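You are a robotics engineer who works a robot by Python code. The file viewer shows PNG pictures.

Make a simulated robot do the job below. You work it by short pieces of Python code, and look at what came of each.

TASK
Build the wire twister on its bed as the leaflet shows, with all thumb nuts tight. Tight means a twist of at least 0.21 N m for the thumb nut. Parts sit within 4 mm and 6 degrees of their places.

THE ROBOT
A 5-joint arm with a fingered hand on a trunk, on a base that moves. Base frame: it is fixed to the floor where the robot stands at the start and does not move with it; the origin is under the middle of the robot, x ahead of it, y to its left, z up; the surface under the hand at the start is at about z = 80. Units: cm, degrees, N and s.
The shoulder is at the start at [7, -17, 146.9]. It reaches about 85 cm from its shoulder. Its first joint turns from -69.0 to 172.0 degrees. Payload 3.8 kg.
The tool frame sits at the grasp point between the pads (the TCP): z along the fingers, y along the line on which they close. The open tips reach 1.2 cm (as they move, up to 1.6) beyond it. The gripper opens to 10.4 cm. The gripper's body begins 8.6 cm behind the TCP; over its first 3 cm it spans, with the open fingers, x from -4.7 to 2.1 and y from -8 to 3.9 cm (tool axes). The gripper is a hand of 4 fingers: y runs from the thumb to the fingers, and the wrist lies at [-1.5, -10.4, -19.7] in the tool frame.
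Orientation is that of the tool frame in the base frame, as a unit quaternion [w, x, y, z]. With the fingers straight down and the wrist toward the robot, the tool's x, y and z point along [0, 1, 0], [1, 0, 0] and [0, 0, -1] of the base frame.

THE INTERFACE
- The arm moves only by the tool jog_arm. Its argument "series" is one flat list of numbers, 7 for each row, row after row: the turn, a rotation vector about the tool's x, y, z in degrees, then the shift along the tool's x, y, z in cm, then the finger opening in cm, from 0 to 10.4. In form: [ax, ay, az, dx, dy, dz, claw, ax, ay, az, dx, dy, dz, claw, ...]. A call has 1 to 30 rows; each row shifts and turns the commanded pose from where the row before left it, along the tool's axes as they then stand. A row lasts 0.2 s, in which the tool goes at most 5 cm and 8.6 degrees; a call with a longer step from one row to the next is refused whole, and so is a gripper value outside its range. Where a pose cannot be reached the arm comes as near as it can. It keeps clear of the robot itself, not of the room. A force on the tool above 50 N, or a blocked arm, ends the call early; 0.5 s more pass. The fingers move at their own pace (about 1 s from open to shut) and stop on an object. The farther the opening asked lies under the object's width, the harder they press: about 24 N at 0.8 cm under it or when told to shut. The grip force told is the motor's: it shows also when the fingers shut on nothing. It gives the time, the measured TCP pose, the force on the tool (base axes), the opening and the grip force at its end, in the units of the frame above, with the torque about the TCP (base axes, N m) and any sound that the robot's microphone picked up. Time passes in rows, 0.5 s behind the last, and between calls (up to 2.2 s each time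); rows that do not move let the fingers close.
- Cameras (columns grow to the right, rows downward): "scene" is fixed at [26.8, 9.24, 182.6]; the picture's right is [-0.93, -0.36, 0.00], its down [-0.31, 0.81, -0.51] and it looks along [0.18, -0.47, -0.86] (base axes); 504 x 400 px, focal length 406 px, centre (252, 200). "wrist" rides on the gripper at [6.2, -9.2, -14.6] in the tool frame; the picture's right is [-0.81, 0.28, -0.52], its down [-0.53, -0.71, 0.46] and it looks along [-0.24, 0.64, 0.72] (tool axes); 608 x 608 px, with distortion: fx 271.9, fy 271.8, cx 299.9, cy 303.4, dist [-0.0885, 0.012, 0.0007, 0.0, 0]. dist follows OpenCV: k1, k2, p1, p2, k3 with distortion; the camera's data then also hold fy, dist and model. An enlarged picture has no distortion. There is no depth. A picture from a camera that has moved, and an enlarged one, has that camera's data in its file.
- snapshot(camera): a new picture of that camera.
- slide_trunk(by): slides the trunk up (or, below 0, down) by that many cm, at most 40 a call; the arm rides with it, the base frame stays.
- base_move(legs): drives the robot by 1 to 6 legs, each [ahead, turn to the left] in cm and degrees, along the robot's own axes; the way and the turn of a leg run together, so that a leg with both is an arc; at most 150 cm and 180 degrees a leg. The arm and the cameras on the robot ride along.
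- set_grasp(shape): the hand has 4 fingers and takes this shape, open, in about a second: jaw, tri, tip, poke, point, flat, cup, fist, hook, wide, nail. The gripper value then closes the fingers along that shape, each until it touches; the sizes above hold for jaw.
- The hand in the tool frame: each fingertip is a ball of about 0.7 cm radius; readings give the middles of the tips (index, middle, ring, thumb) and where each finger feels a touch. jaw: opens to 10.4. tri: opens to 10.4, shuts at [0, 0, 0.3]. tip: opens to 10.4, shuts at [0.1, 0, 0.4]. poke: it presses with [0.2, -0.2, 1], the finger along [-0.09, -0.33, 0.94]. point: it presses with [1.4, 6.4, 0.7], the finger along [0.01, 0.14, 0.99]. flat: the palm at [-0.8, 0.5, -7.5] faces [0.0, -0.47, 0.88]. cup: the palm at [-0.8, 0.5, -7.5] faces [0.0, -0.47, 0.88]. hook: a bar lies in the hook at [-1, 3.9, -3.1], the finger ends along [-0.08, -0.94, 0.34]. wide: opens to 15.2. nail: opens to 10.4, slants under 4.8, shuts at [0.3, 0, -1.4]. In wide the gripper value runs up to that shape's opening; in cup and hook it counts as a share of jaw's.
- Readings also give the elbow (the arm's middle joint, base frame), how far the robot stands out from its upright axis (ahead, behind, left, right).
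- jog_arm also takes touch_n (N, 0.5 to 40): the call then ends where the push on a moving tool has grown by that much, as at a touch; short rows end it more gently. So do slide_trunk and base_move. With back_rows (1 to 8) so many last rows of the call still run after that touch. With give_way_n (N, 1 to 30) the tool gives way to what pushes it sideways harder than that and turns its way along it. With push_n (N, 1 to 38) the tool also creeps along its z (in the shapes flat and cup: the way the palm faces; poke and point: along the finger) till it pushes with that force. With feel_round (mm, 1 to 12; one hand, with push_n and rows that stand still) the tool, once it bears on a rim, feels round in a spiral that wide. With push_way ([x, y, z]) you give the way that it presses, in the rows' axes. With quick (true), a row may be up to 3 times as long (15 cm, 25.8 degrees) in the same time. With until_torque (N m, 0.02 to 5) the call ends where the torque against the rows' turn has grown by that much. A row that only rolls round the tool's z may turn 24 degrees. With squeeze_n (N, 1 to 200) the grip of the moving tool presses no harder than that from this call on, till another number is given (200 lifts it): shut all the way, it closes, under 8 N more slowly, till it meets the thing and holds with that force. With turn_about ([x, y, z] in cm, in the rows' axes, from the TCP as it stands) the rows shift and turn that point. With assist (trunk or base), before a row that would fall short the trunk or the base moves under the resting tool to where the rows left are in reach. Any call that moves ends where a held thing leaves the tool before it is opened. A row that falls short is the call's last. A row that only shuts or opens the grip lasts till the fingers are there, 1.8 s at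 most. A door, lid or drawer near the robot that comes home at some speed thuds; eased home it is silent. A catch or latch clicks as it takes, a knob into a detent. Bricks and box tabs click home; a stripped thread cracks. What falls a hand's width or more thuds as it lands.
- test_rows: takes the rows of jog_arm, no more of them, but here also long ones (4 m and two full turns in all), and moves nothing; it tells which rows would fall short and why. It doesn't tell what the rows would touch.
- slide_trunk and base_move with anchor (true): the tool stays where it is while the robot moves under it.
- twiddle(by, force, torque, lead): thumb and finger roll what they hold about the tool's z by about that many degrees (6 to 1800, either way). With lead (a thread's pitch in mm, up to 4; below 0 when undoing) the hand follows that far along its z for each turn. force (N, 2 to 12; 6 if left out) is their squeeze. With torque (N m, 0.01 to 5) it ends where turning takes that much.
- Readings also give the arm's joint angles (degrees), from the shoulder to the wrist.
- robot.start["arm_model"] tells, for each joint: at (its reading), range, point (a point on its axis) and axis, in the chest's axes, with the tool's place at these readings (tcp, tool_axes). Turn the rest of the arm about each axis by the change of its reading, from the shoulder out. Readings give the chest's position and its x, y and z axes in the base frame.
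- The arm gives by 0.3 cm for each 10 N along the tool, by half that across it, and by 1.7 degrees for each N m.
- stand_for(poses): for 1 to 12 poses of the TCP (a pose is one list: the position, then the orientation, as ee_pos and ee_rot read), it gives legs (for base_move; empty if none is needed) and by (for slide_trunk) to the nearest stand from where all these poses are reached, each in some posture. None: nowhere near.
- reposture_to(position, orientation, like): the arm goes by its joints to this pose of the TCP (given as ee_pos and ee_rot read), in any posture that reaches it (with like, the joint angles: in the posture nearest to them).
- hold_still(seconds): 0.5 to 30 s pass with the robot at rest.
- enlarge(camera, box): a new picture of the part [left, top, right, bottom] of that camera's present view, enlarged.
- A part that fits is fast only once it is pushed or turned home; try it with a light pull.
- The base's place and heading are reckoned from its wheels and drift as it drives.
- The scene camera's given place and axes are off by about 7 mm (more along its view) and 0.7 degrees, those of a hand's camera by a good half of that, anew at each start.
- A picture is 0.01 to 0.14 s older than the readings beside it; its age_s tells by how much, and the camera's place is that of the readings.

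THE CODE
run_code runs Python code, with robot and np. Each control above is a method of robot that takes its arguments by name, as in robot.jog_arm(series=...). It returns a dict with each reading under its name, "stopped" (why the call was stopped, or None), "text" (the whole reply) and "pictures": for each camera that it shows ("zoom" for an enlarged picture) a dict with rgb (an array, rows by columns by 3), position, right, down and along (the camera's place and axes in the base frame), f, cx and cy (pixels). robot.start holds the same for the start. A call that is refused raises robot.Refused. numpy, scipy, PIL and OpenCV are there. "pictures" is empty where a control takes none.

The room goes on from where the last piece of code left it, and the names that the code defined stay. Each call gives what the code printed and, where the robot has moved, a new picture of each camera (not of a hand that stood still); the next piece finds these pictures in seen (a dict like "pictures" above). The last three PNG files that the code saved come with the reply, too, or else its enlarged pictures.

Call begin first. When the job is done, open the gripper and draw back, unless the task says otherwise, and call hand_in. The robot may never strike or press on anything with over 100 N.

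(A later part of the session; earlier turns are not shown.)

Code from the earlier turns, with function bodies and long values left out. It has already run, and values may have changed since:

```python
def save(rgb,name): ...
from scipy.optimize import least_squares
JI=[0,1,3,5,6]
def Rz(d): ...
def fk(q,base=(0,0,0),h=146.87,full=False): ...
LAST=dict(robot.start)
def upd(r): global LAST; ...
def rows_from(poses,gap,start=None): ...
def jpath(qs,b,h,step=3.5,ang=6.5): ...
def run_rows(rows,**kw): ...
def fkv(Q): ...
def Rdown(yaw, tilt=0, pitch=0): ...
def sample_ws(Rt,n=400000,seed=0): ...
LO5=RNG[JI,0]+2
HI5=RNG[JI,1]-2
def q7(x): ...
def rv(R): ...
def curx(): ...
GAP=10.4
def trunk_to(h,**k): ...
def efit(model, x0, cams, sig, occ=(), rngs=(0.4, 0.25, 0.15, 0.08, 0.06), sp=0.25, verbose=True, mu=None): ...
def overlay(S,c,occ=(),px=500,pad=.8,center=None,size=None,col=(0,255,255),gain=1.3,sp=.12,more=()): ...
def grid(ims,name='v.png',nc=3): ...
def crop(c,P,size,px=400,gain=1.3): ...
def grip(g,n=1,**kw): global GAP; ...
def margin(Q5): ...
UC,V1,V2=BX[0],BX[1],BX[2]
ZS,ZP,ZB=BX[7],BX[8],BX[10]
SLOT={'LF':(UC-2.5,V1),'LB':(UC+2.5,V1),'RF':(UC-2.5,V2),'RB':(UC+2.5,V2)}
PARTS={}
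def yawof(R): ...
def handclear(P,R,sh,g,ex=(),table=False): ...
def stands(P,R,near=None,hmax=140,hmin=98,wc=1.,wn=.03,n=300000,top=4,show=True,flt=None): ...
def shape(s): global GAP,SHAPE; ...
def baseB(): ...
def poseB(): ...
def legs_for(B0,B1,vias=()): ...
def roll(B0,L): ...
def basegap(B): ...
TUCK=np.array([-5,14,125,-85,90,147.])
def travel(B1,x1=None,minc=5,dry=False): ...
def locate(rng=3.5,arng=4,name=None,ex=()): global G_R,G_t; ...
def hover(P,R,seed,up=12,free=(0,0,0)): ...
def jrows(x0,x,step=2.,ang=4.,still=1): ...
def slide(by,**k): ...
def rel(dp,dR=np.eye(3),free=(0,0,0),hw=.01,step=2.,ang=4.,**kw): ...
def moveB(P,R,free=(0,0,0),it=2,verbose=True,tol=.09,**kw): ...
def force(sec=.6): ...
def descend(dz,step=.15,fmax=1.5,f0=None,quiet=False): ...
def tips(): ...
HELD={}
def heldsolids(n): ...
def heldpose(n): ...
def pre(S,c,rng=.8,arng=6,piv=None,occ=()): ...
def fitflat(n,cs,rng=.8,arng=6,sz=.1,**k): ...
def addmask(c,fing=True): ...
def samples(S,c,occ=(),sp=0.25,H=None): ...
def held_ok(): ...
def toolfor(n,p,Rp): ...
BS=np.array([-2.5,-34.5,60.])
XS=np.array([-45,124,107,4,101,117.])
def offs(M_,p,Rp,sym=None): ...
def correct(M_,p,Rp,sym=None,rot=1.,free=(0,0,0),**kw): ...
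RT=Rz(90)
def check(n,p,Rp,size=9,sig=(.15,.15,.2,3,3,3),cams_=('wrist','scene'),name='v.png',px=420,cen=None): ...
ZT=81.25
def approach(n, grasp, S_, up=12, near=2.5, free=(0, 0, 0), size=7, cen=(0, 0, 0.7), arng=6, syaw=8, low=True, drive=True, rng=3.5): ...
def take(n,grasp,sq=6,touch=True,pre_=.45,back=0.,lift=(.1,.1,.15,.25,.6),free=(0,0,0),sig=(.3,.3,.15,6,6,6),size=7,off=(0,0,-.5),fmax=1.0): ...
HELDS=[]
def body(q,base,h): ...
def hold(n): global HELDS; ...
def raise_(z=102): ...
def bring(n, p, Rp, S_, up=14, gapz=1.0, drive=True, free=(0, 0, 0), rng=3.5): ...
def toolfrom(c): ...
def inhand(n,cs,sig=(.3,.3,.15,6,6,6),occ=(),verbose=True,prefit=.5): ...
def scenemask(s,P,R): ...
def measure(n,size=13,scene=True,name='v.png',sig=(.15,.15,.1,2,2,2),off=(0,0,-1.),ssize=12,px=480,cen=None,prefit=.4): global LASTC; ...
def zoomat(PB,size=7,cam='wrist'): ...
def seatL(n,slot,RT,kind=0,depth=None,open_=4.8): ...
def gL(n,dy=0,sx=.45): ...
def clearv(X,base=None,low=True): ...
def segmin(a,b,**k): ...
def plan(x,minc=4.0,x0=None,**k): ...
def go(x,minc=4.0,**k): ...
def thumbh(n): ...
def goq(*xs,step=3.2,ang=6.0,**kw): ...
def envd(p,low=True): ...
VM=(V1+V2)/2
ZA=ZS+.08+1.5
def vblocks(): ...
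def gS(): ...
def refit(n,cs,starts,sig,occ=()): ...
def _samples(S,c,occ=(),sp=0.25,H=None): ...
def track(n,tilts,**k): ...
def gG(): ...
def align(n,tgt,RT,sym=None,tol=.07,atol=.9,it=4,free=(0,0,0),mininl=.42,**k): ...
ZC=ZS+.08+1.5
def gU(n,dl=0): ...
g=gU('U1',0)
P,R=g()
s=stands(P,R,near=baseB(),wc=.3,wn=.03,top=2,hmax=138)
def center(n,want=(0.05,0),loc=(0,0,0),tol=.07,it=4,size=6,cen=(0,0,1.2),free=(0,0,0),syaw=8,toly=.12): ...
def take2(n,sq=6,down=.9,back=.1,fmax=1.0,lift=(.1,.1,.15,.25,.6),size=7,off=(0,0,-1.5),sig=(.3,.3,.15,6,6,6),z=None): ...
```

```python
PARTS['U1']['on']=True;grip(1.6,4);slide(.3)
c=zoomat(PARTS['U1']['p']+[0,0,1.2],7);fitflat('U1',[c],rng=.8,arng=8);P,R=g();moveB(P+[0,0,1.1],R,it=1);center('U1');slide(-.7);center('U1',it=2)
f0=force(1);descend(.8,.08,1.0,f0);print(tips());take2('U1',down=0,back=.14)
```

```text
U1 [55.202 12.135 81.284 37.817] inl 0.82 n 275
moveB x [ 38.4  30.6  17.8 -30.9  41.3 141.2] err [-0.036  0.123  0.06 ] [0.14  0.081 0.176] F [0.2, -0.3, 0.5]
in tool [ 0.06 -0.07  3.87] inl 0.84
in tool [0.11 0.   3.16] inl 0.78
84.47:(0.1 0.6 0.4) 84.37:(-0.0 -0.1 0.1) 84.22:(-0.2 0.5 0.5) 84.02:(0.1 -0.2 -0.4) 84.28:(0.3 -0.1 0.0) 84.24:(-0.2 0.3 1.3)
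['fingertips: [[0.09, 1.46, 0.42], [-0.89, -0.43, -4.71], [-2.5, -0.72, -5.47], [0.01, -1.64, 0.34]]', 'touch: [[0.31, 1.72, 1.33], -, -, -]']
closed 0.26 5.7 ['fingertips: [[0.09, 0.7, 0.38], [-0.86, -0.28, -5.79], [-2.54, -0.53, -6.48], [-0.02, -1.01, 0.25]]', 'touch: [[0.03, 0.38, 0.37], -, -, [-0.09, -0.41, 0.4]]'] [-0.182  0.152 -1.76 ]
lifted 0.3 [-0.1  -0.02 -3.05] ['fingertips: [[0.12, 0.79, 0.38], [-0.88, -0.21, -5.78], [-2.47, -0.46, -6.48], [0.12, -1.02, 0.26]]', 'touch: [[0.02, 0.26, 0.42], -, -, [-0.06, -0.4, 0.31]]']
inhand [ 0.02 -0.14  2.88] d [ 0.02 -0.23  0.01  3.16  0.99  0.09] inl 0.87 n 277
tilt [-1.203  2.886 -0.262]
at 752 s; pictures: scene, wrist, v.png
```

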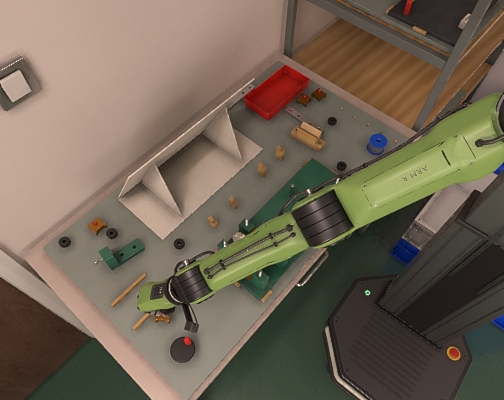

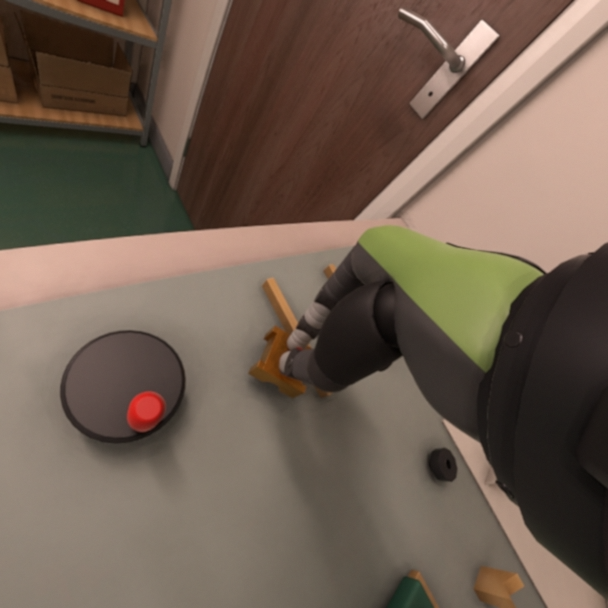

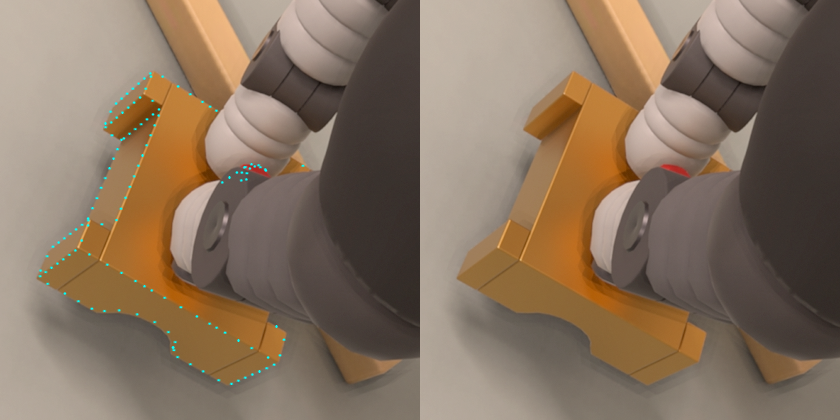

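```python
def tiltof(X):
    Q=np.zeros((len(X),7));Q[:,JI]=X[:,:5];return np.degrees(np.arccos(-fkv(Q)[1][:,2,2].clip(-1,1)))
def upright(xs,n=14):
    xs=np.array(xs,float);L=np.r_[0,np.cumsum(np.linalg.norm(np.diff(xs[:,:5],axis=0),axis=1))];n=max(3,min(n,int(L[-1]/9)+2));s=np.linspace(0,L[-1],n+1);X=np.stack([np.interp(s,L,xs[:,j]) for j in range(6)],1)
    Q=np.zeros((n+1,7));Q[:,JI]=X[:,:5];P0,R0_,_,_=fkv(Q);w=np.linspace(0,1,n+1)[:,None];gd=(1-w)*R0_[0,2]+w*R0_[-1,2]
    def f(y):
        Y=X[:,:5].copy();Y[1:-1]=y.reshape(-1,5);Q[:,JI]=Y;P,R,_,_=fkv(Q)
        return np.r_[(40*(R[:,2]-gd)).ravel(),(.25*np.diff(Y,2,axis=0)).ravel(),(.12*(Y-X[:,:5])[:,:3]).ravel(),.3*np.minimum(P[:,2]-P0[:,2],0)]
    lo=np.tile(LO5+1,n-1);hi=np.tile(HI5-1,n-1);y=least_squares(f,np.clip(X[1:-1,:5].ravel(),lo+.01,hi-.01),bounds=(lo,hi),max_nfev=25).x
    Y=X.copy();Y[1:-1,:5]=y.reshape(-1,5);return Y
UPRIGHT=True
_plan=plan
def plan(x,minc=4.0,x0=None,**k):
    via=_plan(x,minc,x0,**k)
    if not(HELDS and UPRIGHT): return via
    x=np.array(x,float);x0=curx() if x0 is None else x0;hh=max(x0[5],x[5]);a=np.r_[x0[:5],hh];b=np.r_[x[:5],hh]
    if abs(a-b).max()<12: return via
    mc=min(minc,clearv(np.array([a,b]),**k).min()-.3);Y=upright([a]+list(via)+[b]);c=min(segmin(u_,w,**k) for u_,w in zip(Y[:-1],Y[1:]))
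    if c<min(mc,2.5): print('upright path too close %.1f; plain path tilts %.0f'%(c,tiltof(np.array([a+(b-a)*s for s in np.linspace(0,1,9)])).max()));return via
    print('upright path: tilt %.0f clear %.1f'%(tiltof(Y).max(),c));return list(Y[1:-1])
def goq(*xs,step=3.0,ang=6.0,**kw):
    r=LAST;pts=[curx()[:5]]
    for x in xs:
        x=np.array(x,float)[:5];a=pts[-1];n=len(jpath([q7(a),q7(x)],(0,0,0),100,step,ang));pts+=[a+(x-a)*(k+1)/n for k in range(n)]
    pts=pts[1:];nch=int(np.ceil(len(pts)/12))
    for ch in np.array_split(np.array(pts),nch):
        x0=curx();ps=jpath([q7(x0)]+[q7(y) for y in ch],(0,0,0),100,4.6,8.2);r=run_rows(rows_from(ps,GAP,start=fk(q7(x0),(0,0,0),100)),**kw)
        if r['stopped']: return r
        e=abs(curx()[:5]-ch[-1]).max()
        if 'out of reach' in r['text'] or e>3: print('chunk off by %.1f'%e,ch[-1].round(0),[l[:150] for l in r['text'].split('\n') if 'out of reach' in l])
        if e>8: raise Exception('arm left the path')
    return r
force(8);Pn,Rn=poseB();c=zoomat(Pn+[0,0,-1.5],7);S=inhand('U1',[c]);save(overlay(S,c,px=300,sp=.2),'v.png')
hold('U1');print(plan(np.r_[XS[:5],147],x0=np.r_[[45,33,35,-50,45],147]))
```

```text
inhand [ 0.01 -0.18  2.86] d [-0.01 -0.04 -0.01  0.67  0.35 -1.95] inl 0.88 n 277
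upright path too close 2.4; plain path tilts 46
[]
at 760 s; pictures: scene, wrist, v.png
```

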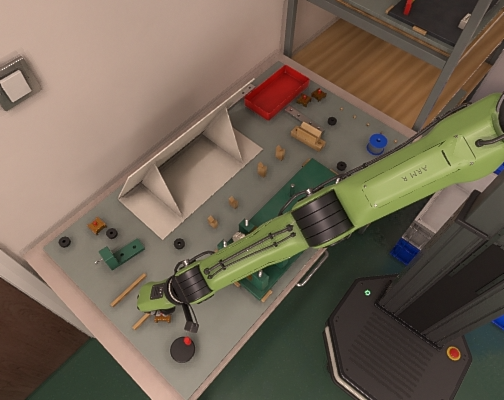

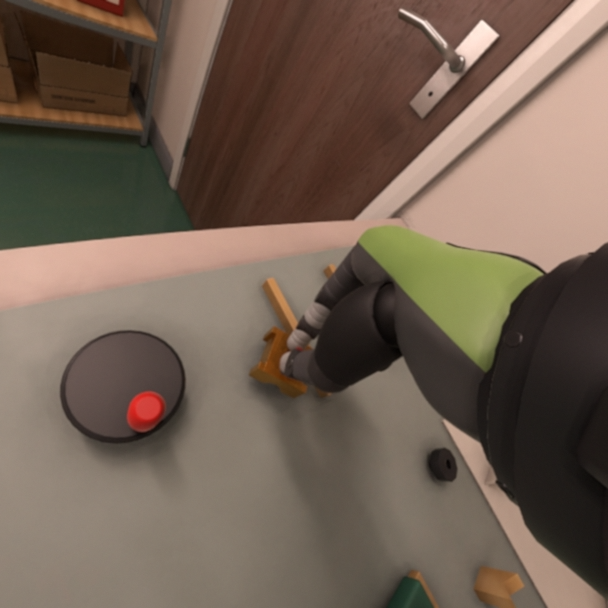

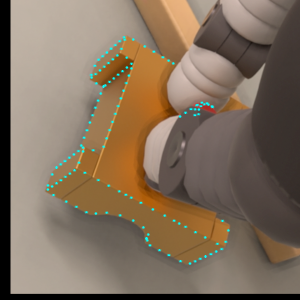

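```python
def upright(xs,n=14):
    xs=np.array(xs,float);L=np.r_[0,np.cumsum(np.linalg.norm(np.diff(xs[:,:5],axis=0),axis=1))];n=max(3,min(n,int(L[-1]/9)+2));s=np.linspace(0,L[-1],n+1);X=np.stack([np.interp(s,L,xs[:,j]) for j in range(6)],1)
    Q=np.zeros((n+1,7));Q[:,JI]=X[:,:5];P0,R0_,_,_=fkv(Q);w=np.linspace(0,1,n+1)[:,None];gd=(1-w)*R0_[0,2]+w*R0_[-1,2]
    def f(y):
        Y=X.copy();Y[1:-1,:5]=y.reshape(-1,5);Q[:,JI]=Y[:,:5];P,R,_,_=fkv(Q)
        return np.r_[(40*(R[:,2]-gd)).ravel(),(.25*np.diff(Y[:,:5],2,axis=0)).ravel(),(.1*(Y-X)[:,:3]).ravel(),4*np.minimum(clearv(Y)-6,0)]
    lo=np.tile(LO5+1,n-1);hi=np.tile(HI5-1,n-1);y=least_squares(f,np.clip(X[1:-1,:5].ravel(),lo+.01,hi-.01),bounds=(lo,hi),max_nfev=25).x
    Y=X.copy();Y[1:-1,:5]=y.reshape(-1,5);return Y
def fitcap(n,**k):
    M=measure(n,sig=(.01,)*6,prefit=0,name=None,**k);refit(n,LASTC,[(0,0,a) for a in (-16,-8,0,8,16)],(.2,.2,.2,5,5,6))
raise_(101);tgt=np.array([*SLOT['LF'],ZP+.7])
Pt,Rt=toolfor('U1',tgt,RT);travel(BS,XS);held_ok();x,y=hover(Pt,Rt,XS,up=9);go(y);held_ok();locate()
fitcap('U1',off=(0,0,.5));M_=measure('U1',off=(0,0,.5),sig=(.2,.2,.2,4,4,4));offs(M_,tgt,RT)
```

```text
raised to [ 55.2  12.2 101.1]
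legs [[0.0, 20.5], [11.1, 0.0], [0.0, -53.4]] carry 1 (20.6, 'head') gap 11.3
upright path: tilt 16 clear 5.2
base [ -2.631 -34.32   59.759] 
gap 0.27 ['touch: [[0.03, 0.31, 0.35], -, -, [-0.07, -0.32, 0.2]]']
ik [-41.8 120.8 120.2 -10.1  99.4 122.6] err 0.0 [-0.  0. -0.]
upright path: tilt 4 clear 20.6
gap 0.27 ['touch: [[-0.03, 0.26, 0.43], -, -, [-0.08, -0.26, 0.27]]']
locate d [ 0.101  0.037 -0.042 -0.033 -0.019 -0.151] score 0.69/0.40 inl 0.35 n 1934 base [ -2.66  -34.437  59.939]
cam [-0.08 -0.25  0.02 -0.04 -0.03 -0.15] inl 0.61 | inhand [ 0.01 -0.18  2.86] d [-0.01  0.   -0.   -0.    0.    0.  ] inl 0.52 n 530
refit [ 0.01 -0.19  2.89] inl 0.75
cam [-0.08 -0.24  0.01 -0.05 -0.04 -0.15] inl 0.61 | inhand [ 0.01 -0.19  2.9 ] d [ 0.    0.    0.01  0.03  0.05 -0.01] inl 0.76 n 529
   part at [46.021 -9.41  98.715] need dp [ 0.063 -0.063 -8.848] drot [ 0.512 -2.478  0.333]
at 781 s; pictures: scene, wrist, v.png
```

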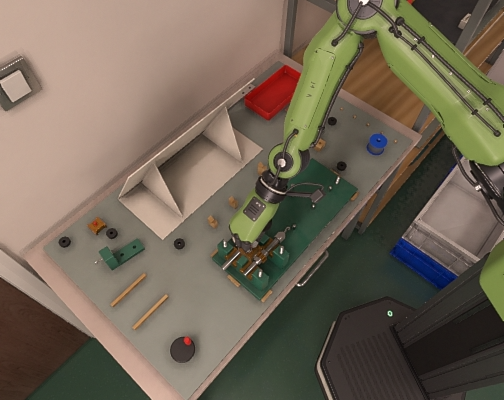

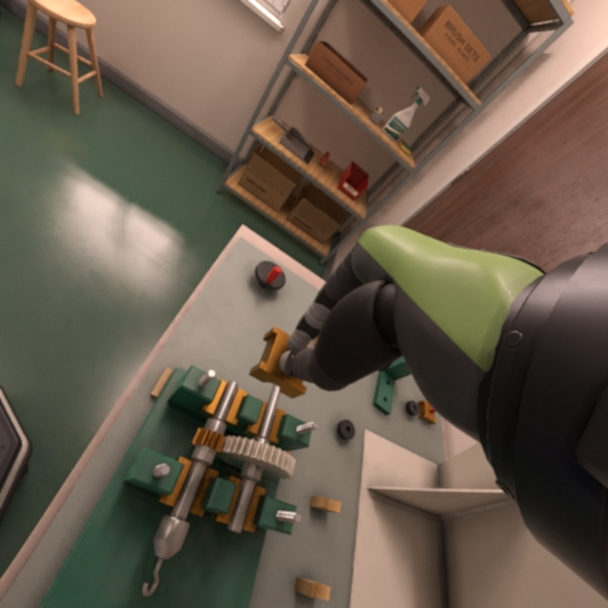

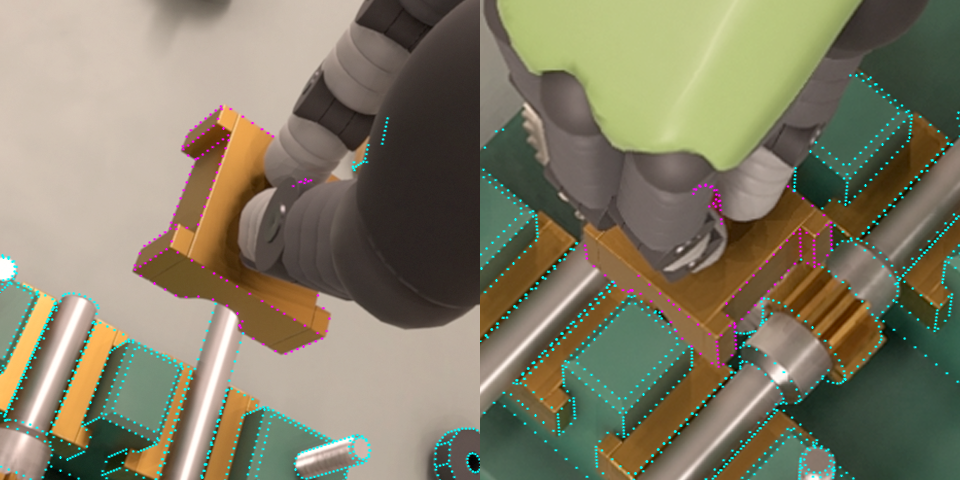

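```python
KU=dict(off=(0,0,.3),sig=(.15,.15,.15,3,3,4))
def seatU(n,slot,RT,M,open_=1.5):
    f0=force(1.5);d,f=descend(M[0][2]-ZC+.3,.15,2.0,f0);print(tips()[1:])
    M=measure(n,sig=(.2,.2,.2,4,4,5),prefit=0,off=(0,0,.5));dp,dr=offs(M,[*SLOT[slot],ZC],RT)
    if abs(dp[2])>.25: print('NOT SEATED');return False
    grip(open_,4);hold(None);slide(8);check(n,[*SLOT[slot],ZC],RT,cen=[*SLOT[slot],ZC+1.5]);return True
correct(M_,tgt+[0,0,3],RT);slide(-2.7);M_=align('U1',tgt,RT,tol=.1,atol=1.3,**KU)
if np.linalg.norm((tgt-M_[0])[:2])<.15 and inhand.inl>.5: seatU('U1','LF',RT,M_)
```

```text
part at [46.021 -9.41  98.715] need dp [ 0.063 -0.063 -5.848] drot [ 0.512 -2.478  0.333]
cam [-0.05 -0.08 -0.03  0.   -0.04 -0.11] inl 0.70 | inhand [ 0.05 -0.18  2.95] d [0.04 0.01 0.05 0.36 1.28 0.45] inl 0.78 n 485
   part at [46.07  -9.475 90.21 ] need dp [ 0.014  0.002 -0.342] drot [ 0.103 -0.895  0.269]
93.13:(-0.1 -0.4 -0.5) 92.85:(-0.2 -0.4 -0.4) 92.70:(-0.4 -0.0 -0.3) 92.52:(0.0 -0.3 -0.3) 92.37:(-0.6 -0.1 0.1) 92.26:(-0.5 -0.4 -0.3) 92.06:(-0.2 0.1 -0.6) 91.93:(0.1 -0.4 -0.6) 91.89:(-0.2 -0.3 -0.3) 91.63:(-0.3 -0.1 -0.4) 91.51:(-0.1 -0.1 -0.1) 91.30:(-0.5 0.1 0.3) 91.43:(-4.1 0.3 2.3)
[]
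cam [-0.04 -0.1   0.08 -0.02 -0.05 -0.03] inl 0.65 | inhand [ 0.13 -0.07  3.08] d [ 0.08  0.11  0.14 -3.42  1.38 -0.91] inl 0.44 n 403
   part at [45.784 -9.425 88.266] need dp [ 0.3   -0.047 -0.628] drot [-3.023 -2.216 -1.042]
NOT SEATED
at 800 s; pictures: scene, wrist, v.png
```

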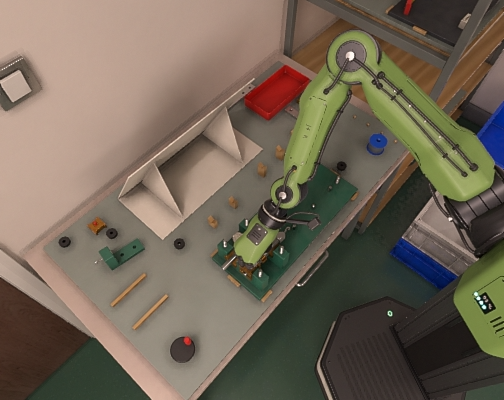

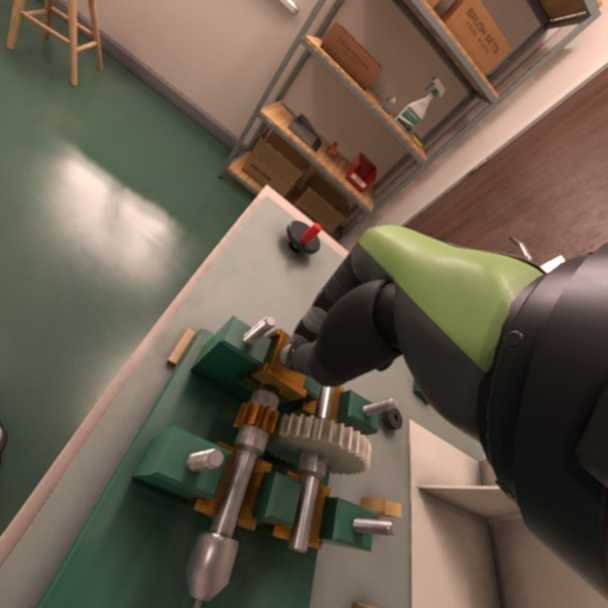

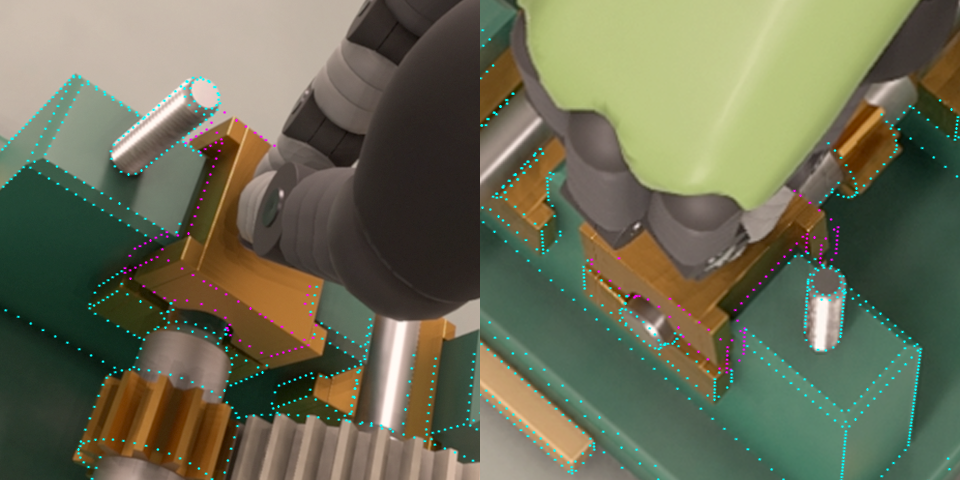

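```python
print(force(1),LAST['text'][:520]);cs=LASTC
HELD['U1']=(np.array([0,-.1,3.2]),HELD['U1'][1]);S=refit('U1',cs,[(a,b,0) for a in (-8,0,8) for b in (-5,0,5)],(.3,.3,.4,6,6,4));P,R=toolfrom(cs[0]);print(P+R@HELD['U1'][0],np.degrees(rv(R@HELD['U1'][1]@RT.T)))
grid([overlay(S,c,center=[*SLOT['LF'],89.5],size=8,px=560,sp=.25) for c in cs])
```

```text
[-3.637  0.621  0.32 ] time_s: 801.0
ee_pos: [39.15, -27.02, 91.42]
ee_rot: [0.04, 0.204, 0.978, 0.031]
wrist_force: [-3.7, 3.0, 0.3]
mean force: [-3.12, 1.97, 0.32]
torque: [0.04, 0.02, -0.02]
finger_gap: 0.0
grip_force: 6.3
shape: tip
fingertips: [[0.14, 0.24, 0.39], [-0.88, -0.21, -5.78], [-2.47, -0.46, -6.48], [0.25, -0.51, 0.13]]
joint angles: [-41.5, 120.0, 0.0, 122.1, 0.0, -13.4, 96.8]
elbow: [29.41, -55.94, 131.8]
trunk travel left (down, up): [-66.3, 27.7]
robot x, y, heading: [-14.65, -31.76, 37.5]
stands out: [50.1, 27.2, 30.9
refit [-0.1  -0.12  3.16] inl 0.61
[46.025 -9.47  88.204] [0.897 6.895 0.353]
at 801 s; pictures: scene, wrist, v.png
```

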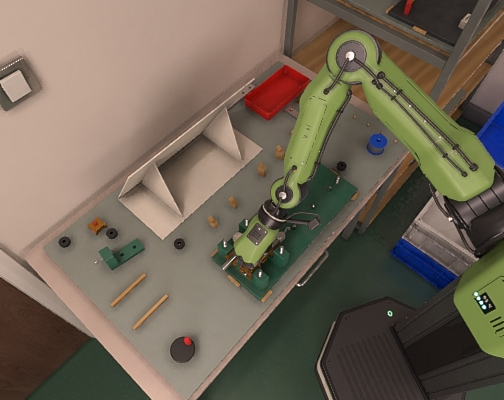

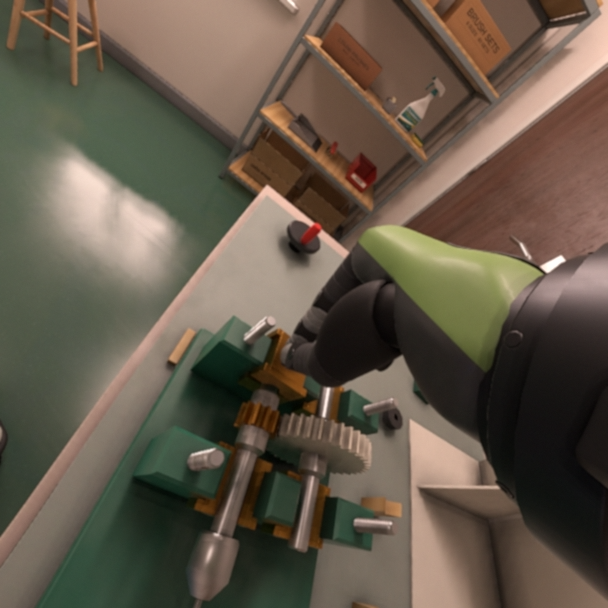

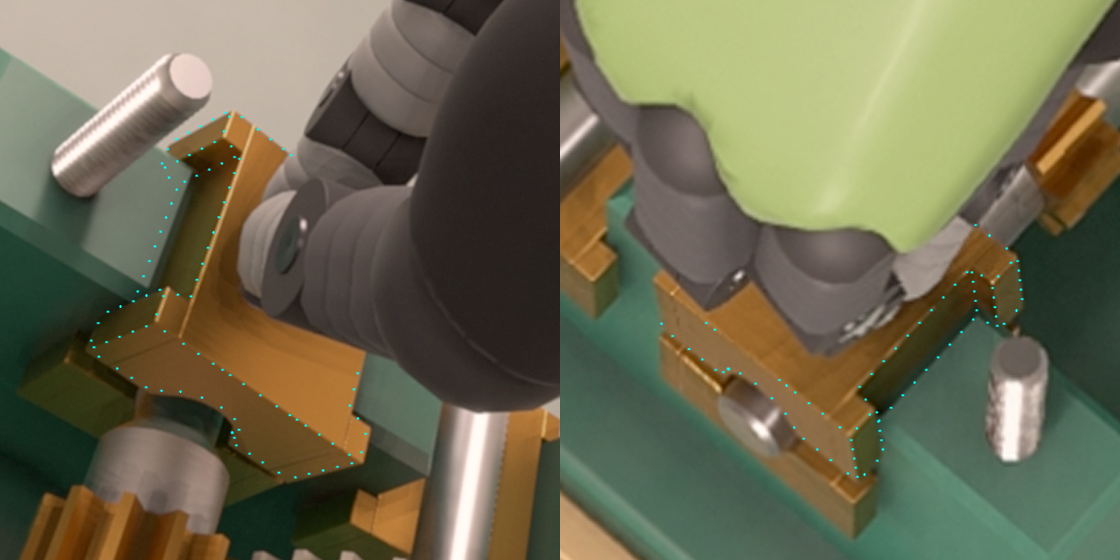

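```python
grip(1.6,4);print(force(1),tips());hold(None);slide(7);check('U1',[*SLOT['LF'],ZC],RT,cen=[*SLOT['LF'],ZC+1.5],sig=(.15,.15,.4,6,6,3));
```

```text
[ 0.094 -0.069 -0.02 ] ['fingertips: [[0.12, 1.5, 0.36], [-0.74, -0.31, -4.8], [-2.49, -0.76, -5.57], [0.02, -1.61, 0.28]]']
U1 off its place by [-0.   -0.04  0.1  -0.86 -0.21  0.14] inl 0.76 n 639
at 806 s; pictures: scene, wrist, v.png
```

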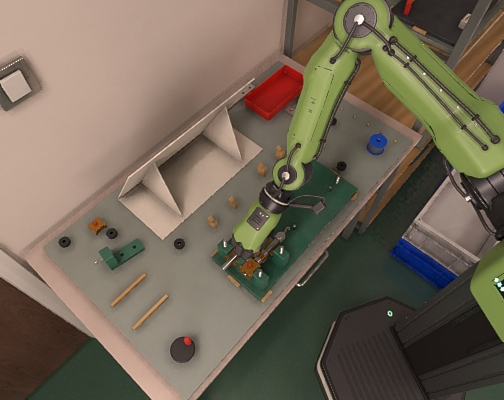

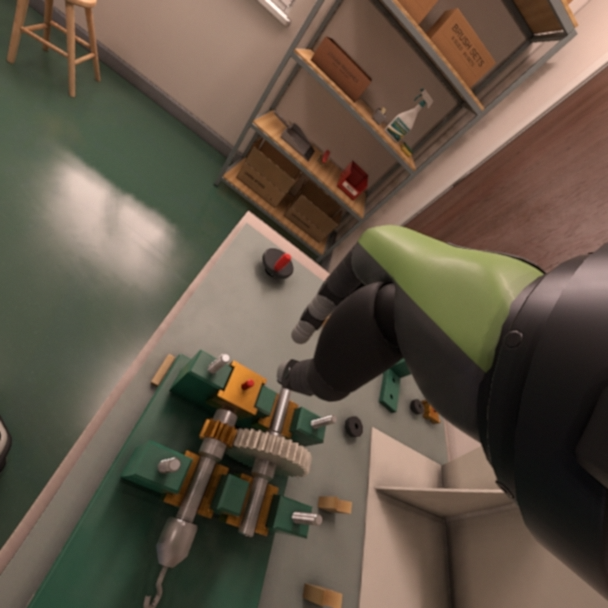

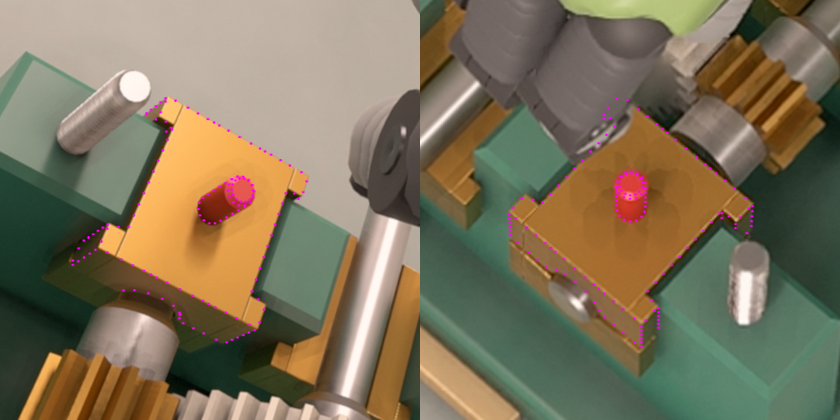

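```python
PARTS['U1']['p'][2]=ZC+.08;ZC2=ZC+.08
def gU(n,dl=0):
    return lambda:(PARTS[n]['p']*[1,1,0]+[0,0,ZT+1.5+1.38],Rdown(yawof(PARTS[n]['R'])+dl))
def takeU(n,g,sq=4.5):
    slide(g()[0][2]+.4-poseB()[0][2]);center(n,want=(.08,-.08),tol=.06,it=5)
    f0=force(1);descend(.85,.08,1.0,f0);print(tips());take2(n,sq=sq,down=0,back=.11)
g=gU('U4',-20);P,R=g();s=stands(P,R,near=baseB(),wc=.3,wn=.03,top=2,hmax=137)
approach('U4',g,s[0],up=12,near=2.0,cen=(0,0,1.2))
```

```text
B [ -2. -50.  23.] x [ 34.  27.  38. -45.  39. 137.] cl 8.2 dh 1.7 dr 2.1 dq 9.4 sc 3.6
  B [  7. -40.   1.] x [ 32.  16.  51. -49.  23. 136.] cl 9.1 dh 3.4 dr 4.5 dq 13.5 sc 5.8
legs [[0.0, 32.4], [-15.5, 0.0], [0.0, -69.4]] carry 2 (5.4, 'self') gap 6.0
base [ -2.106 -50.322  22.862] 
ik [ 33.5  27.3  40.4 -46.9  39.5 135.8] err 0.0 [ 0.  0. -0.]
locate d [-0.226 -0.146  0.055  0.025 -0.03  -0.039] score 0.70/0.38 inl 0.28 n 737 base [ -1.914 -50.173  22.953]
U4 [ 71.755 -73.74   81.213  -6.411] inl 0.73 n 348
hand clearance [('tray', 2.05), ('U3', 2.82), ('shelf', 6.61)]
ik [ 33.3  27.3  39.  -45.4  39.6 136.6] [ 0.  0. -0.] (7.1, 'shelf')
moveB x [ 33.3  27.3  39.1 -45.4  39.7 138.4] err [ 0.023 -0.05   0.31 ] [-0.078  0.084 -0.002] F [1.1, 0.1, 0.5]
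U4 [ 71.978 -73.747  81.192  -6.47 ] inl 0.80 n 276
at 830 s; pictures: scene, wrist, v.png
```

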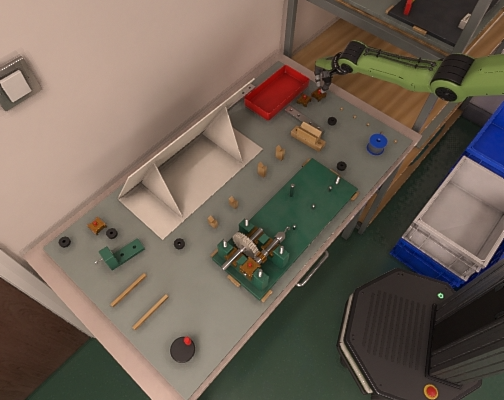

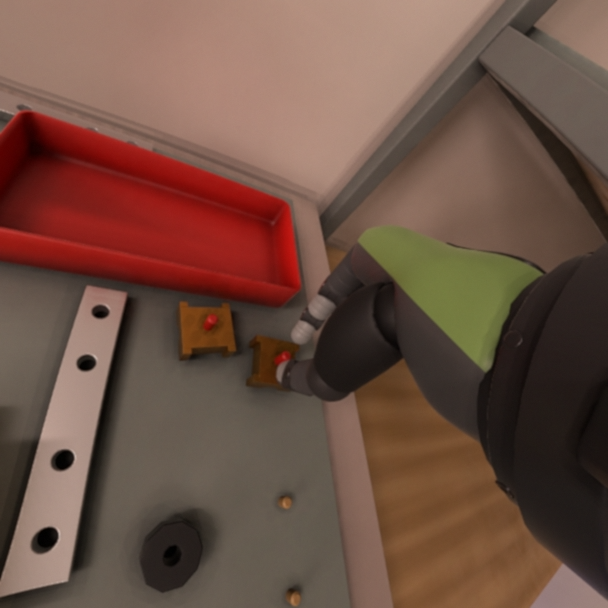

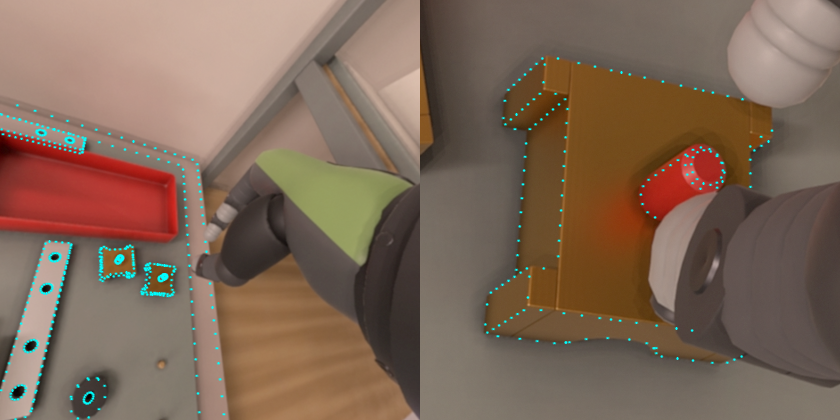

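```python
takeU('U4',g)
```

```text
in tool [-0.05  0.27  3.45] inl 0.78
in tool [ 0.12 -0.03  3.41] inl 0.79
84.70:(-0.1 0.1 0.2) 84.57:(-0.2 0.5 -0.5) 84.48:(0.1 -0.2 -0.1) 84.47:(-0.1 0.3 -0.0) 84.27:(0.4 0.0 -0.1) 84.13:(-0.1 0.4 0.2) 84.12:(0.1 0.2 0.1) 84.08:(-0.0 -0.2 0.4) 84.05:(0.2 0.3 1.6)
['fingertips: [[0.1, 1.53, 0.45], [-0.74, -0.31, -4.8], [-2.49, -0.76, -5.57], [0.02, -1.61, 0.28]]', 'touch: [[0.31, 1.58, 1.16], -, -, -]']
closed 0.05 4.4 ['fingertips: [[0.08, 0.6, 0.42], [-0.77, -0.34, -5.61], [-2.58, -0.54, -6.38], [-0.05, -1.27, 0.27]]', 'touch: [[0.17, 0.3, 0.6], -, -, [0.13, -0.76, 0.44]]'] [-0.708  0.138 -1.71 ]
lifted 0.04 [-0.111 -0.382 -2.9  ] ['fingertips: [[0.12, 0.6, 0.53], [-0.84, -0.33, -5.55], [-2.58, -0.54, -6.38], [0.06, -1.16, 0.23]]', 'touch: [[0.1, 0.24, 0.39], -, -, [0.1, -0.53, 0.42]]']
inhand [ 0.13 -0.27  2.84] d [-0.03 -0.19  0.02  3.49 -1.18  1.84] inl 0.84 n 279
tilt [ 0.505  3.658 -1.783]
at 852 s; pictures: scene, wrist, v.png
```

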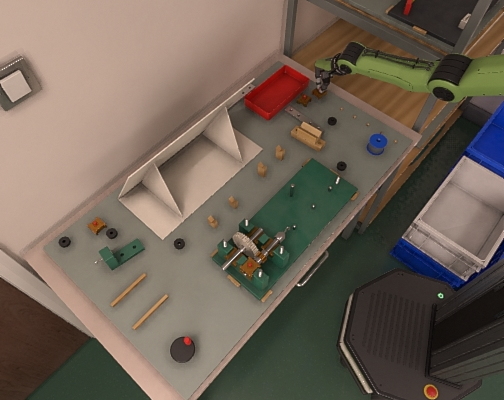

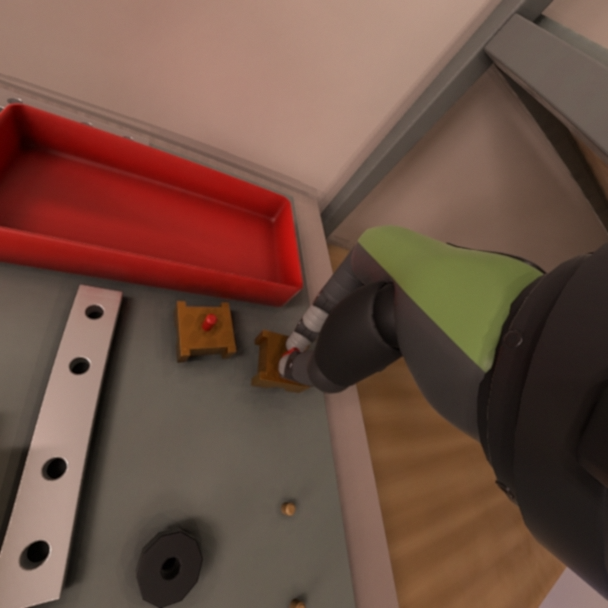

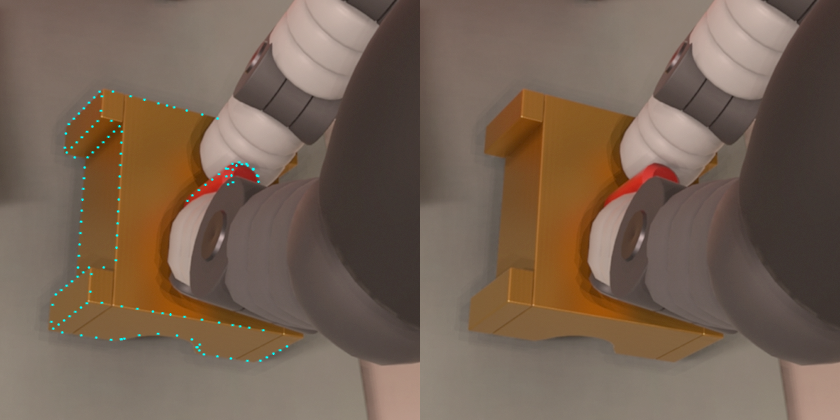

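```python
def carryU(n,slot,RTs=(Rz(90),Rz(-90)),near=None):
    hold(n);raise_(101);tgt=np.array([*SLOT[slot],ZP+.7]);best=None
    for RT_ in RTs:
        Pt,Rt=toolfor(n,tgt,RT_);s=stands(Pt,Rt,near=baseB() if near is None else near,wn=.02,top=1,hmax=136,n=200000)
        if s and (best is None or s[0]['sc']<best[0]['sc']): best=(s[0],RT_)
    S_,RT_=best;travel(S_['B'],S_['x']);held_ok();Pt,Rt=toolfor(n,tgt,RT_);x,y=hover(Pt,Rt,S_['x'],up=9);go(y);held_ok();locate()
    fitcap(n,off=(0,0,.5));M=measure(n,off=(0,0,.5),sig=(.2,.2,.2,4,4,4))
    if inhand.inl<.5: print('POOR');return M,tgt,RT_
    correct(M,tgt+[0,0,3],RT_);slide(-2.7);M=align(n,tgt,RT_,tol=.08,atol=1.3,**KU);return M,tgt,RT_
def seatU(n,slot,RT,M,open_=1.5):
    f0=force(1);d,f=descend(M[0][2]-ZC2+.1,.2,1.6,f0);print(tips()[1:])
    M=measure(n,sig=(.2,.2,.2,4,4,5),prefit=0,off=(0,0,.5));dp,dr=offs(M,[*SLOT[slot],ZC2],RT)
    if abs(dp[2])>.8 or inhand.inl<.4: print('NOT SEATED');return False
    grip(open_,4);hold(None);slide(8);check(n,[*SLOT[slot],ZC2],RT,cen=[*SLOT[slot],ZC+1.5],sig=(.15,.15,.4,6,6,3));return True
M_,tgt,RT_=carryU('U4','RF',(Rz(90),))
if np.linalg.norm((tgt-M_[0])[:2])<.12 and inhand.inl>.5: seatU('U4','RF',RT_,M_)
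```

```text
raised to [ 72. -74. 101.]
  B [ -9. -33.  51.] x [-44. 117. 115.  -9. 103. 125.] cl 16.3 dh 1.1 dr 0.2 dq 4.7 sc 3.7
legs [[0.0, 87.4], [18.8, 0.0], [0.0, -59.5]] carry 2 (5.4, 'self') gap 5.7
upright path: tilt 39 clear 4.7
base [ -8.066 -32.163  50.07 ] 
gap 0.07 ['touch: [[0.14, 0.24, 0.37], -, -, [0.05, -0.51, 0.35]]']
ik [-44.1 117.5 116.1  -9.4 102.7 124.4] err 0.0 [ 0. -0.  0.]
upright path: tilt 39 clear 5.4
gap 0.01 ['touch: [[0.15, 0.21, 0.4], -, -, [0.1, -0.51, 0.36]]']
locate d [ 0.26   0.162 -0.052 -0.065  0.068 -0.099] score 0.63/0.44 inl 0.34 n 1753 base [ -8.26  -32.351  50.223]
cam [-0.06 -0.04  0.06 -0.03  0.01 -0.03] inl 0.63 | inhand [ 0.13 -0.27  2.84] d [-0.    0.01  0.    0.    0.   -0.  ] inl 0.31 n 588
refit [-0.23 -0.25  2.97] inl 0.72
cam [-0.07 -0.04  0.06 -0.02 -0.01 -0.04] inl 0.65 | inhand [-0.23 -0.25  2.95] d [-0.01 -0.   -0.01 -0.02 -0.54 -0.05] inl 0.73 n 560
   part at [ 46.05  -17.708  98.501] need dp [ 0.033  0.216 -5.634] drot [ 3.697  9.055 -4.223]
cam [-0.02 -0.02  0.05 -0.01  0.01  0.02] inl 0.70 | inhand [-0.35 -0.25  2.96] d [-0.12  0.    0.   -0.04 -2.31  0.07] inl 0.73 n 583
   part at [ 46.249 -17.499  90.13 ] need dp [-0.166  0.007 -0.262] drot [1.005 2.322 0.001]
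cam [-0.07 -0.01  0.11 -0.    0.04 -0.09] inl 0.66 | inhand [-0.42 -0.23  3.  ] d [-0.07  0.02  0.04 -0.05 -1.26  0.  ] inl 0.72 n 580
   part at [ 46.145 -17.567  89.765] need dp [-0.061  0.074  0.103] drot [0.324 0.957 0.185]
cam [ 0.05 -0.04  0.   -0.06 -0.01 -0.08] inl 0.71 | inhand [-0.42 -0.26  2.95] d [-0.   -0.03 -0.05  0.13 -0.32 -0.  ] inl 0.78 n 578
   part at [ 46.062 -17.569  89.886] need dp [ 0.022  0.076 -0.019] drot [0.509 0.583 0.135]
92.71:(0.1 0.3 0.4) 92.55:(-0.2 0.4 0.4) 92.28:(-0.1 0.6 0.2) 92.09:(0.6 0.2 0.1) 91.98:(0.3 0.2 0.4) 91.80:(-0.1 0.0 0.4) 91.46:(0.2 0.2 0.3) 91.29:(-0.1 0.2 0.2) 91.14:(-0.2 0.4 0.1) 90.95:(0.2 0.4 0.5) 90.90:(0.7 0.8 1.3) 90.90:(0.5 0.6 1.2)
['touch: [[0.08, 0.23, 0.43], -, -, [0.11, -0.4, 0.4]]']
cam [-0.06 -0.03  0.09  0.04  0.02  0.13] inl 0.60 | inhand [-0.44 -0.19  3.13] d [-0.03  0.06  0.18  1.14 -0.04 -0.08] inl 0.68 n 455
   part at [ 46.074 -17.6    87.667] need dp [0.009 0.107 0.051] drot [ 1.482  0.257 -0.212]
U4 off its place by [-0.02 -0.07  0.03 -0.83 -0.34  0.12] inl 0.79 n 652
at 901 s; pictures: scene, wrist, v.png
```

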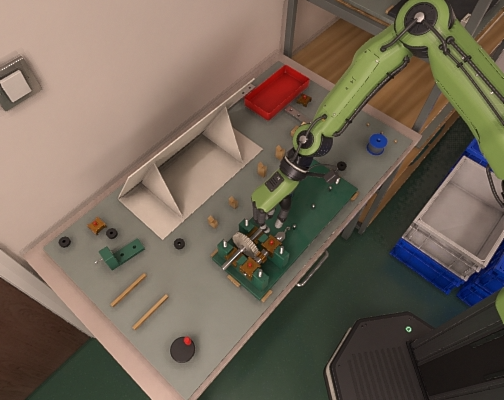

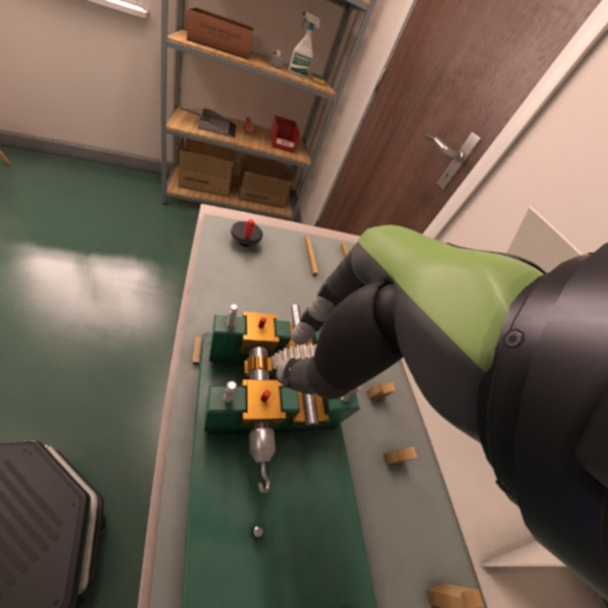

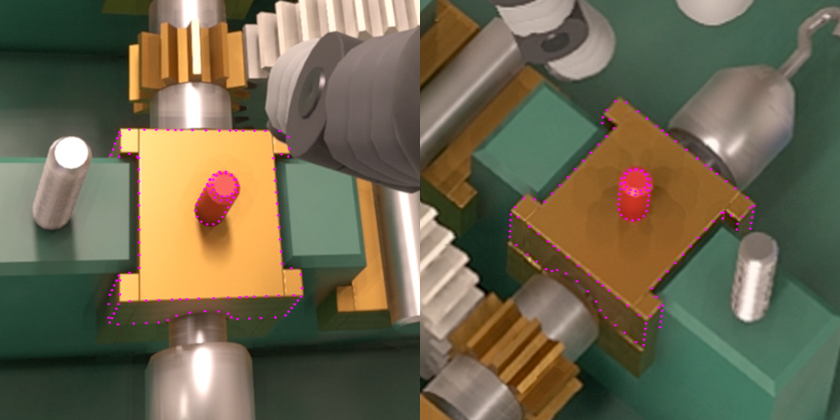

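```python
Q_,P__,Y_,pt_=sample_ws(Rdown(0),200000,3);ext=np.maximum.reduce([np.linalg.norm(P__[:,:2],axis=1)+4,np.linalg.norm(pt_[:,2,:2],axis=1)+7,np.linalg.norm(pt_[:,3,:2],axis=1)+6])
X_=np.c_[Q_[:,JI],np.full(len(Q_),147.)];cl=clearv(X_,base=np.array([-100,0,0.]));TUCKS=[]
for i in np.argsort(ext):
    if P__[i,2]>-43 and cl[i]>5.5 and margin(X_[i,:5])>6 and all(abs(X_[i]-t).max()>30 for t in TUCKS):
        TUCKS.append(X_[i]);print(X_[i].round(),P__[i].round(),ext[i].round())
        if len(TUCKS)>=6: break
def travel(B1,x1=None,minc=5,dry=False):
    B0=baseB();opts=[];x0=curx()
    for vias in ([],[(0,52)],[(2,62)],[(-10,-30)]):
        L=legs_for(B0,B1,vias);path=roll(B0,L);bg=basegap(path).min()
        if bg<min(2.5,basegap(path[[0,-1]]).min()-.3) or len(L)>6: continue
        tk=sorted(TUCKS,key=lambda t:np.linalg.norm((t-x0)[:5])+(np.linalg.norm((t-x1)[:5]) if x1 is not None else 0))
        for k,x in enumerate([x0]+([x1] if x1 is not None else [])+tk+[TUCK]):
            c=min(clearv(np.r_[x[:5],147],base=b_)[0] for b_ in path)
            if c>=minc: opts.append((L,k,x,c,bg));break
        if opts: break
    if not opts: raise Exception('no base path')
    L,k,x,c,bg=opts[0];print('legs',np.round(L,0).tolist(),'carry',k,'clear %.1f gap %.1f'%(c,bg))
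    if dry: return
    if curx()[5]<146.5: trunk_to(147)
    if k: go(np.r_[x[:5],147])
    r=upd(robot.base_move(legs=L));print('base',baseB().round(1),r['stopped'] or '')
    if r['stopped']: raise Exception('base stopped: '+r['text'])
    return r
for n in ('U3','U2'):
    for dl in (-120,-105,-90,-75,-60):
        P,R=gU(n,dl)();s=stands(P,R,near=baseB(),wc=.3,wn=.02,top=1,hmax=137,show=False,n=200000)
        print(n,dl,handclear(P,R,'tip',1.6,[n])[:2],(s[0]['B'].round(0),s[0]['x'].round(0),round(s[0]['sc'],1)) if s else None)
for sl in ('LB','RB'): print(sl,[(y,handclear(np.array([*SLOT[sl],ZC2+2.9]),Rdown(y),'tip',1.3)[0]) for y in (-30,-15,0,15,30)])
```

```text
[139. -16.  91.  96. 160. 147.] [ -2. -13.  27.] 35.0
[ 140.   12.   84.  101. -164.  147.] [ -2. -23.  30.] 43.0
[ 26. 140. 134.  68. 106. 147.] [ 23. -17.   3.] 46.0
[ 44. 140. 104. 102. 129. 147.] [ 15. -26.  18.] 47.0
[-25.  27. 138. -81.  44. 147.] [ 33. -27. -42.] 47.0
[ 30. 136. 112. 101.  99. 147.] [ 20. -25.  12.] 48.0
U3 -120 [('tray', 0.1), ('T1', 4.11)] (array([ -2., -51.,  29.]), array([ 34.,  29.,  37., -44.,  42., 137.]), np.float64(3.1))
U3 -105 [('tray', -0.01), ('T1', 4.48)] (array([  7., -31.,  62.]), array([-51.,  59.,  36.,  13., 117., 136.]), np.float64(3.6))
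U3 -90 [('tray', 0.04), ('T1', 4.54)] (array([  5., -40.,  62.]), array([-49.,  62.,  43.,  13., 106., 136.]), np.float64(3.0))
U3 -75 [('tray', 0.24), ('T1', 4.18)] (array([  7., -37.,  63.]), array([-45.,  58.,  29.,  34.,  89., 136.]), np.float64(3.7))
U3 -60 [('tray', 0.58), ('T1', 3.87)] (array([  7., -36.,  16.]), array([-46., 126.,  69.,  36., 110., 105.]), np.float64(5.9))
U2 -120 [('N4', 1.86), ('wall', 5.07)] (array([ 7., 20., 39.]), array([ 37.,  36.,  36., -54.,  51., 131.]), np.float64(3.6))
U2 -105 [('N4', 1.61), ('leaf', 4.56)] (array([ 7.,  8., 44.]), array([ 39.,  32.,  35., -50.,  44., 132.]), np.float64(6.0))
U2 -90 [('N4', 1.56), ('leaf', 2.91)] (array([ 58.,  58., -25.]), array([-45., 125., 111.,  -2., 106., 114.]), np.float64(8.3))
U2 -75 [('leaf', 1.22), ('N4', 1.61)] (array([ 52.,  59., -19.]), array([-44., 123.,  97.,  17.,  97., 113.]), np.float64(110.4))
U2 -60 [('leaf', -0.02), ('N4', 1.76)] (array([ 6., 11., 97.]), array([120., 109.,  37., -92., -52.,  98.]), np.float64(112.0))
LB [(-30, ('bed', 0.35)), (-15, ('bed', -0.04)), (0, ('bed', -0.05)), (15, ('bed', 0.31)), (30, ('bed', 0.38))]
RB [(-30, ('bed', 0.35)), (-15, ('bed', -0.04)), (0, ('bed', -0.05)), (15, ('bed', 0.31)), (30, ('bed', 0.38))]
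at 901 s; pictures: none, as the robot has not moved
```

```python
TUCKS=[]
for i in np.argsort(ext):
    if P__[i,2]>-43 and cl[i]>5.5 and margin(X_[i,:5])>6 and X_[i,0]<40 and X_[i,3]<30 and all(abs(X_[i]-t).max()>22 for t in TUCKS):
        TUCKS.append(X_[i]);print(X_[i].round(),P__[i].round(),ext[i].round())
        if len(TUCKS)>=6: break
g=gU('U3',-72);P,R=g();s=stands(P,R,near=baseB(),wc=.3,wn=.02,top=2,hmax=137)
approach('U3',g,s[0],up=12,near=2.2,cen=(0,0,1.2))
```

```text
[-25.  27. 138. -81.  44. 147.] [ 33. -27. -42.] 47.0
[ -33.   44.  136. -104.  103.  147.] [ 25. -38. -43.] 49.0
[-33.  44. 136. -84.  77. 147.] [ 30. -34. -43.] 50.0
[-23. 139. 138.  17.  85. 147.] [ 34. -16. -19.] 51.0
[-27. 140. 134.  -1. 108. 147.] [ 41. -19. -20.] 51.0
[  -3.   20.  137. -102.   34.  147.] [ 41. -25. -35.] 52.0
  B [  6. -39.  63.] x [-46.  59.  33.  32.  88. 136.] cl 6.0 dh 1.3 dr 0.6 dq 4.2 sc 3.8
  B [  6. -35.  15.] x [-49. 128.  72.  25. 120. 107.] cl 6.0 dh 1.8 dr 0.8 dq 5.3 sc 4.9
legs [[0.0, 34.0], [85.0, 0.0], [0.0, 10.0], [-92.0, 0.0], [0.0, -31.0]] carry 0 clear 15.9 gap 7.4
base [  6.2 -39.9  62. ] 
ik [-46.2  60.3  35.1  30.4  88.8 136.1] err 0.0 [-0. -0.  0.]
locate d [-0.034 -0.338  0.012 -0.058  0.006 -0.177] score 0.66/0.48 inl 0.27 n 939 base [  6.247 -39.697  62.181]
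U3 [ 74.175 -68.429  81.158  98.2  ] inl 0.77 n 512
hand clearance [('tray', 0.2), ('T1', 4.33), ('shelf', 7.33)]
ik [-46.3  60.6  33.1  32.9  88.4 135.5] [-0. -0.  0.] (5.6, 'shelf')
moveB x [-46.2  60.7  33.2  32.9  88.5 137.7] err [-0.151 -0.023  0.12 ] [-0.107  0.04  -0.106] F [0.3, 0.0, 0.2]
U3 [ 74.134 -68.445  81.167  98.11 ] inl 0.83 n 452
at 930 s; pictures: scene, wrist, v.png
```

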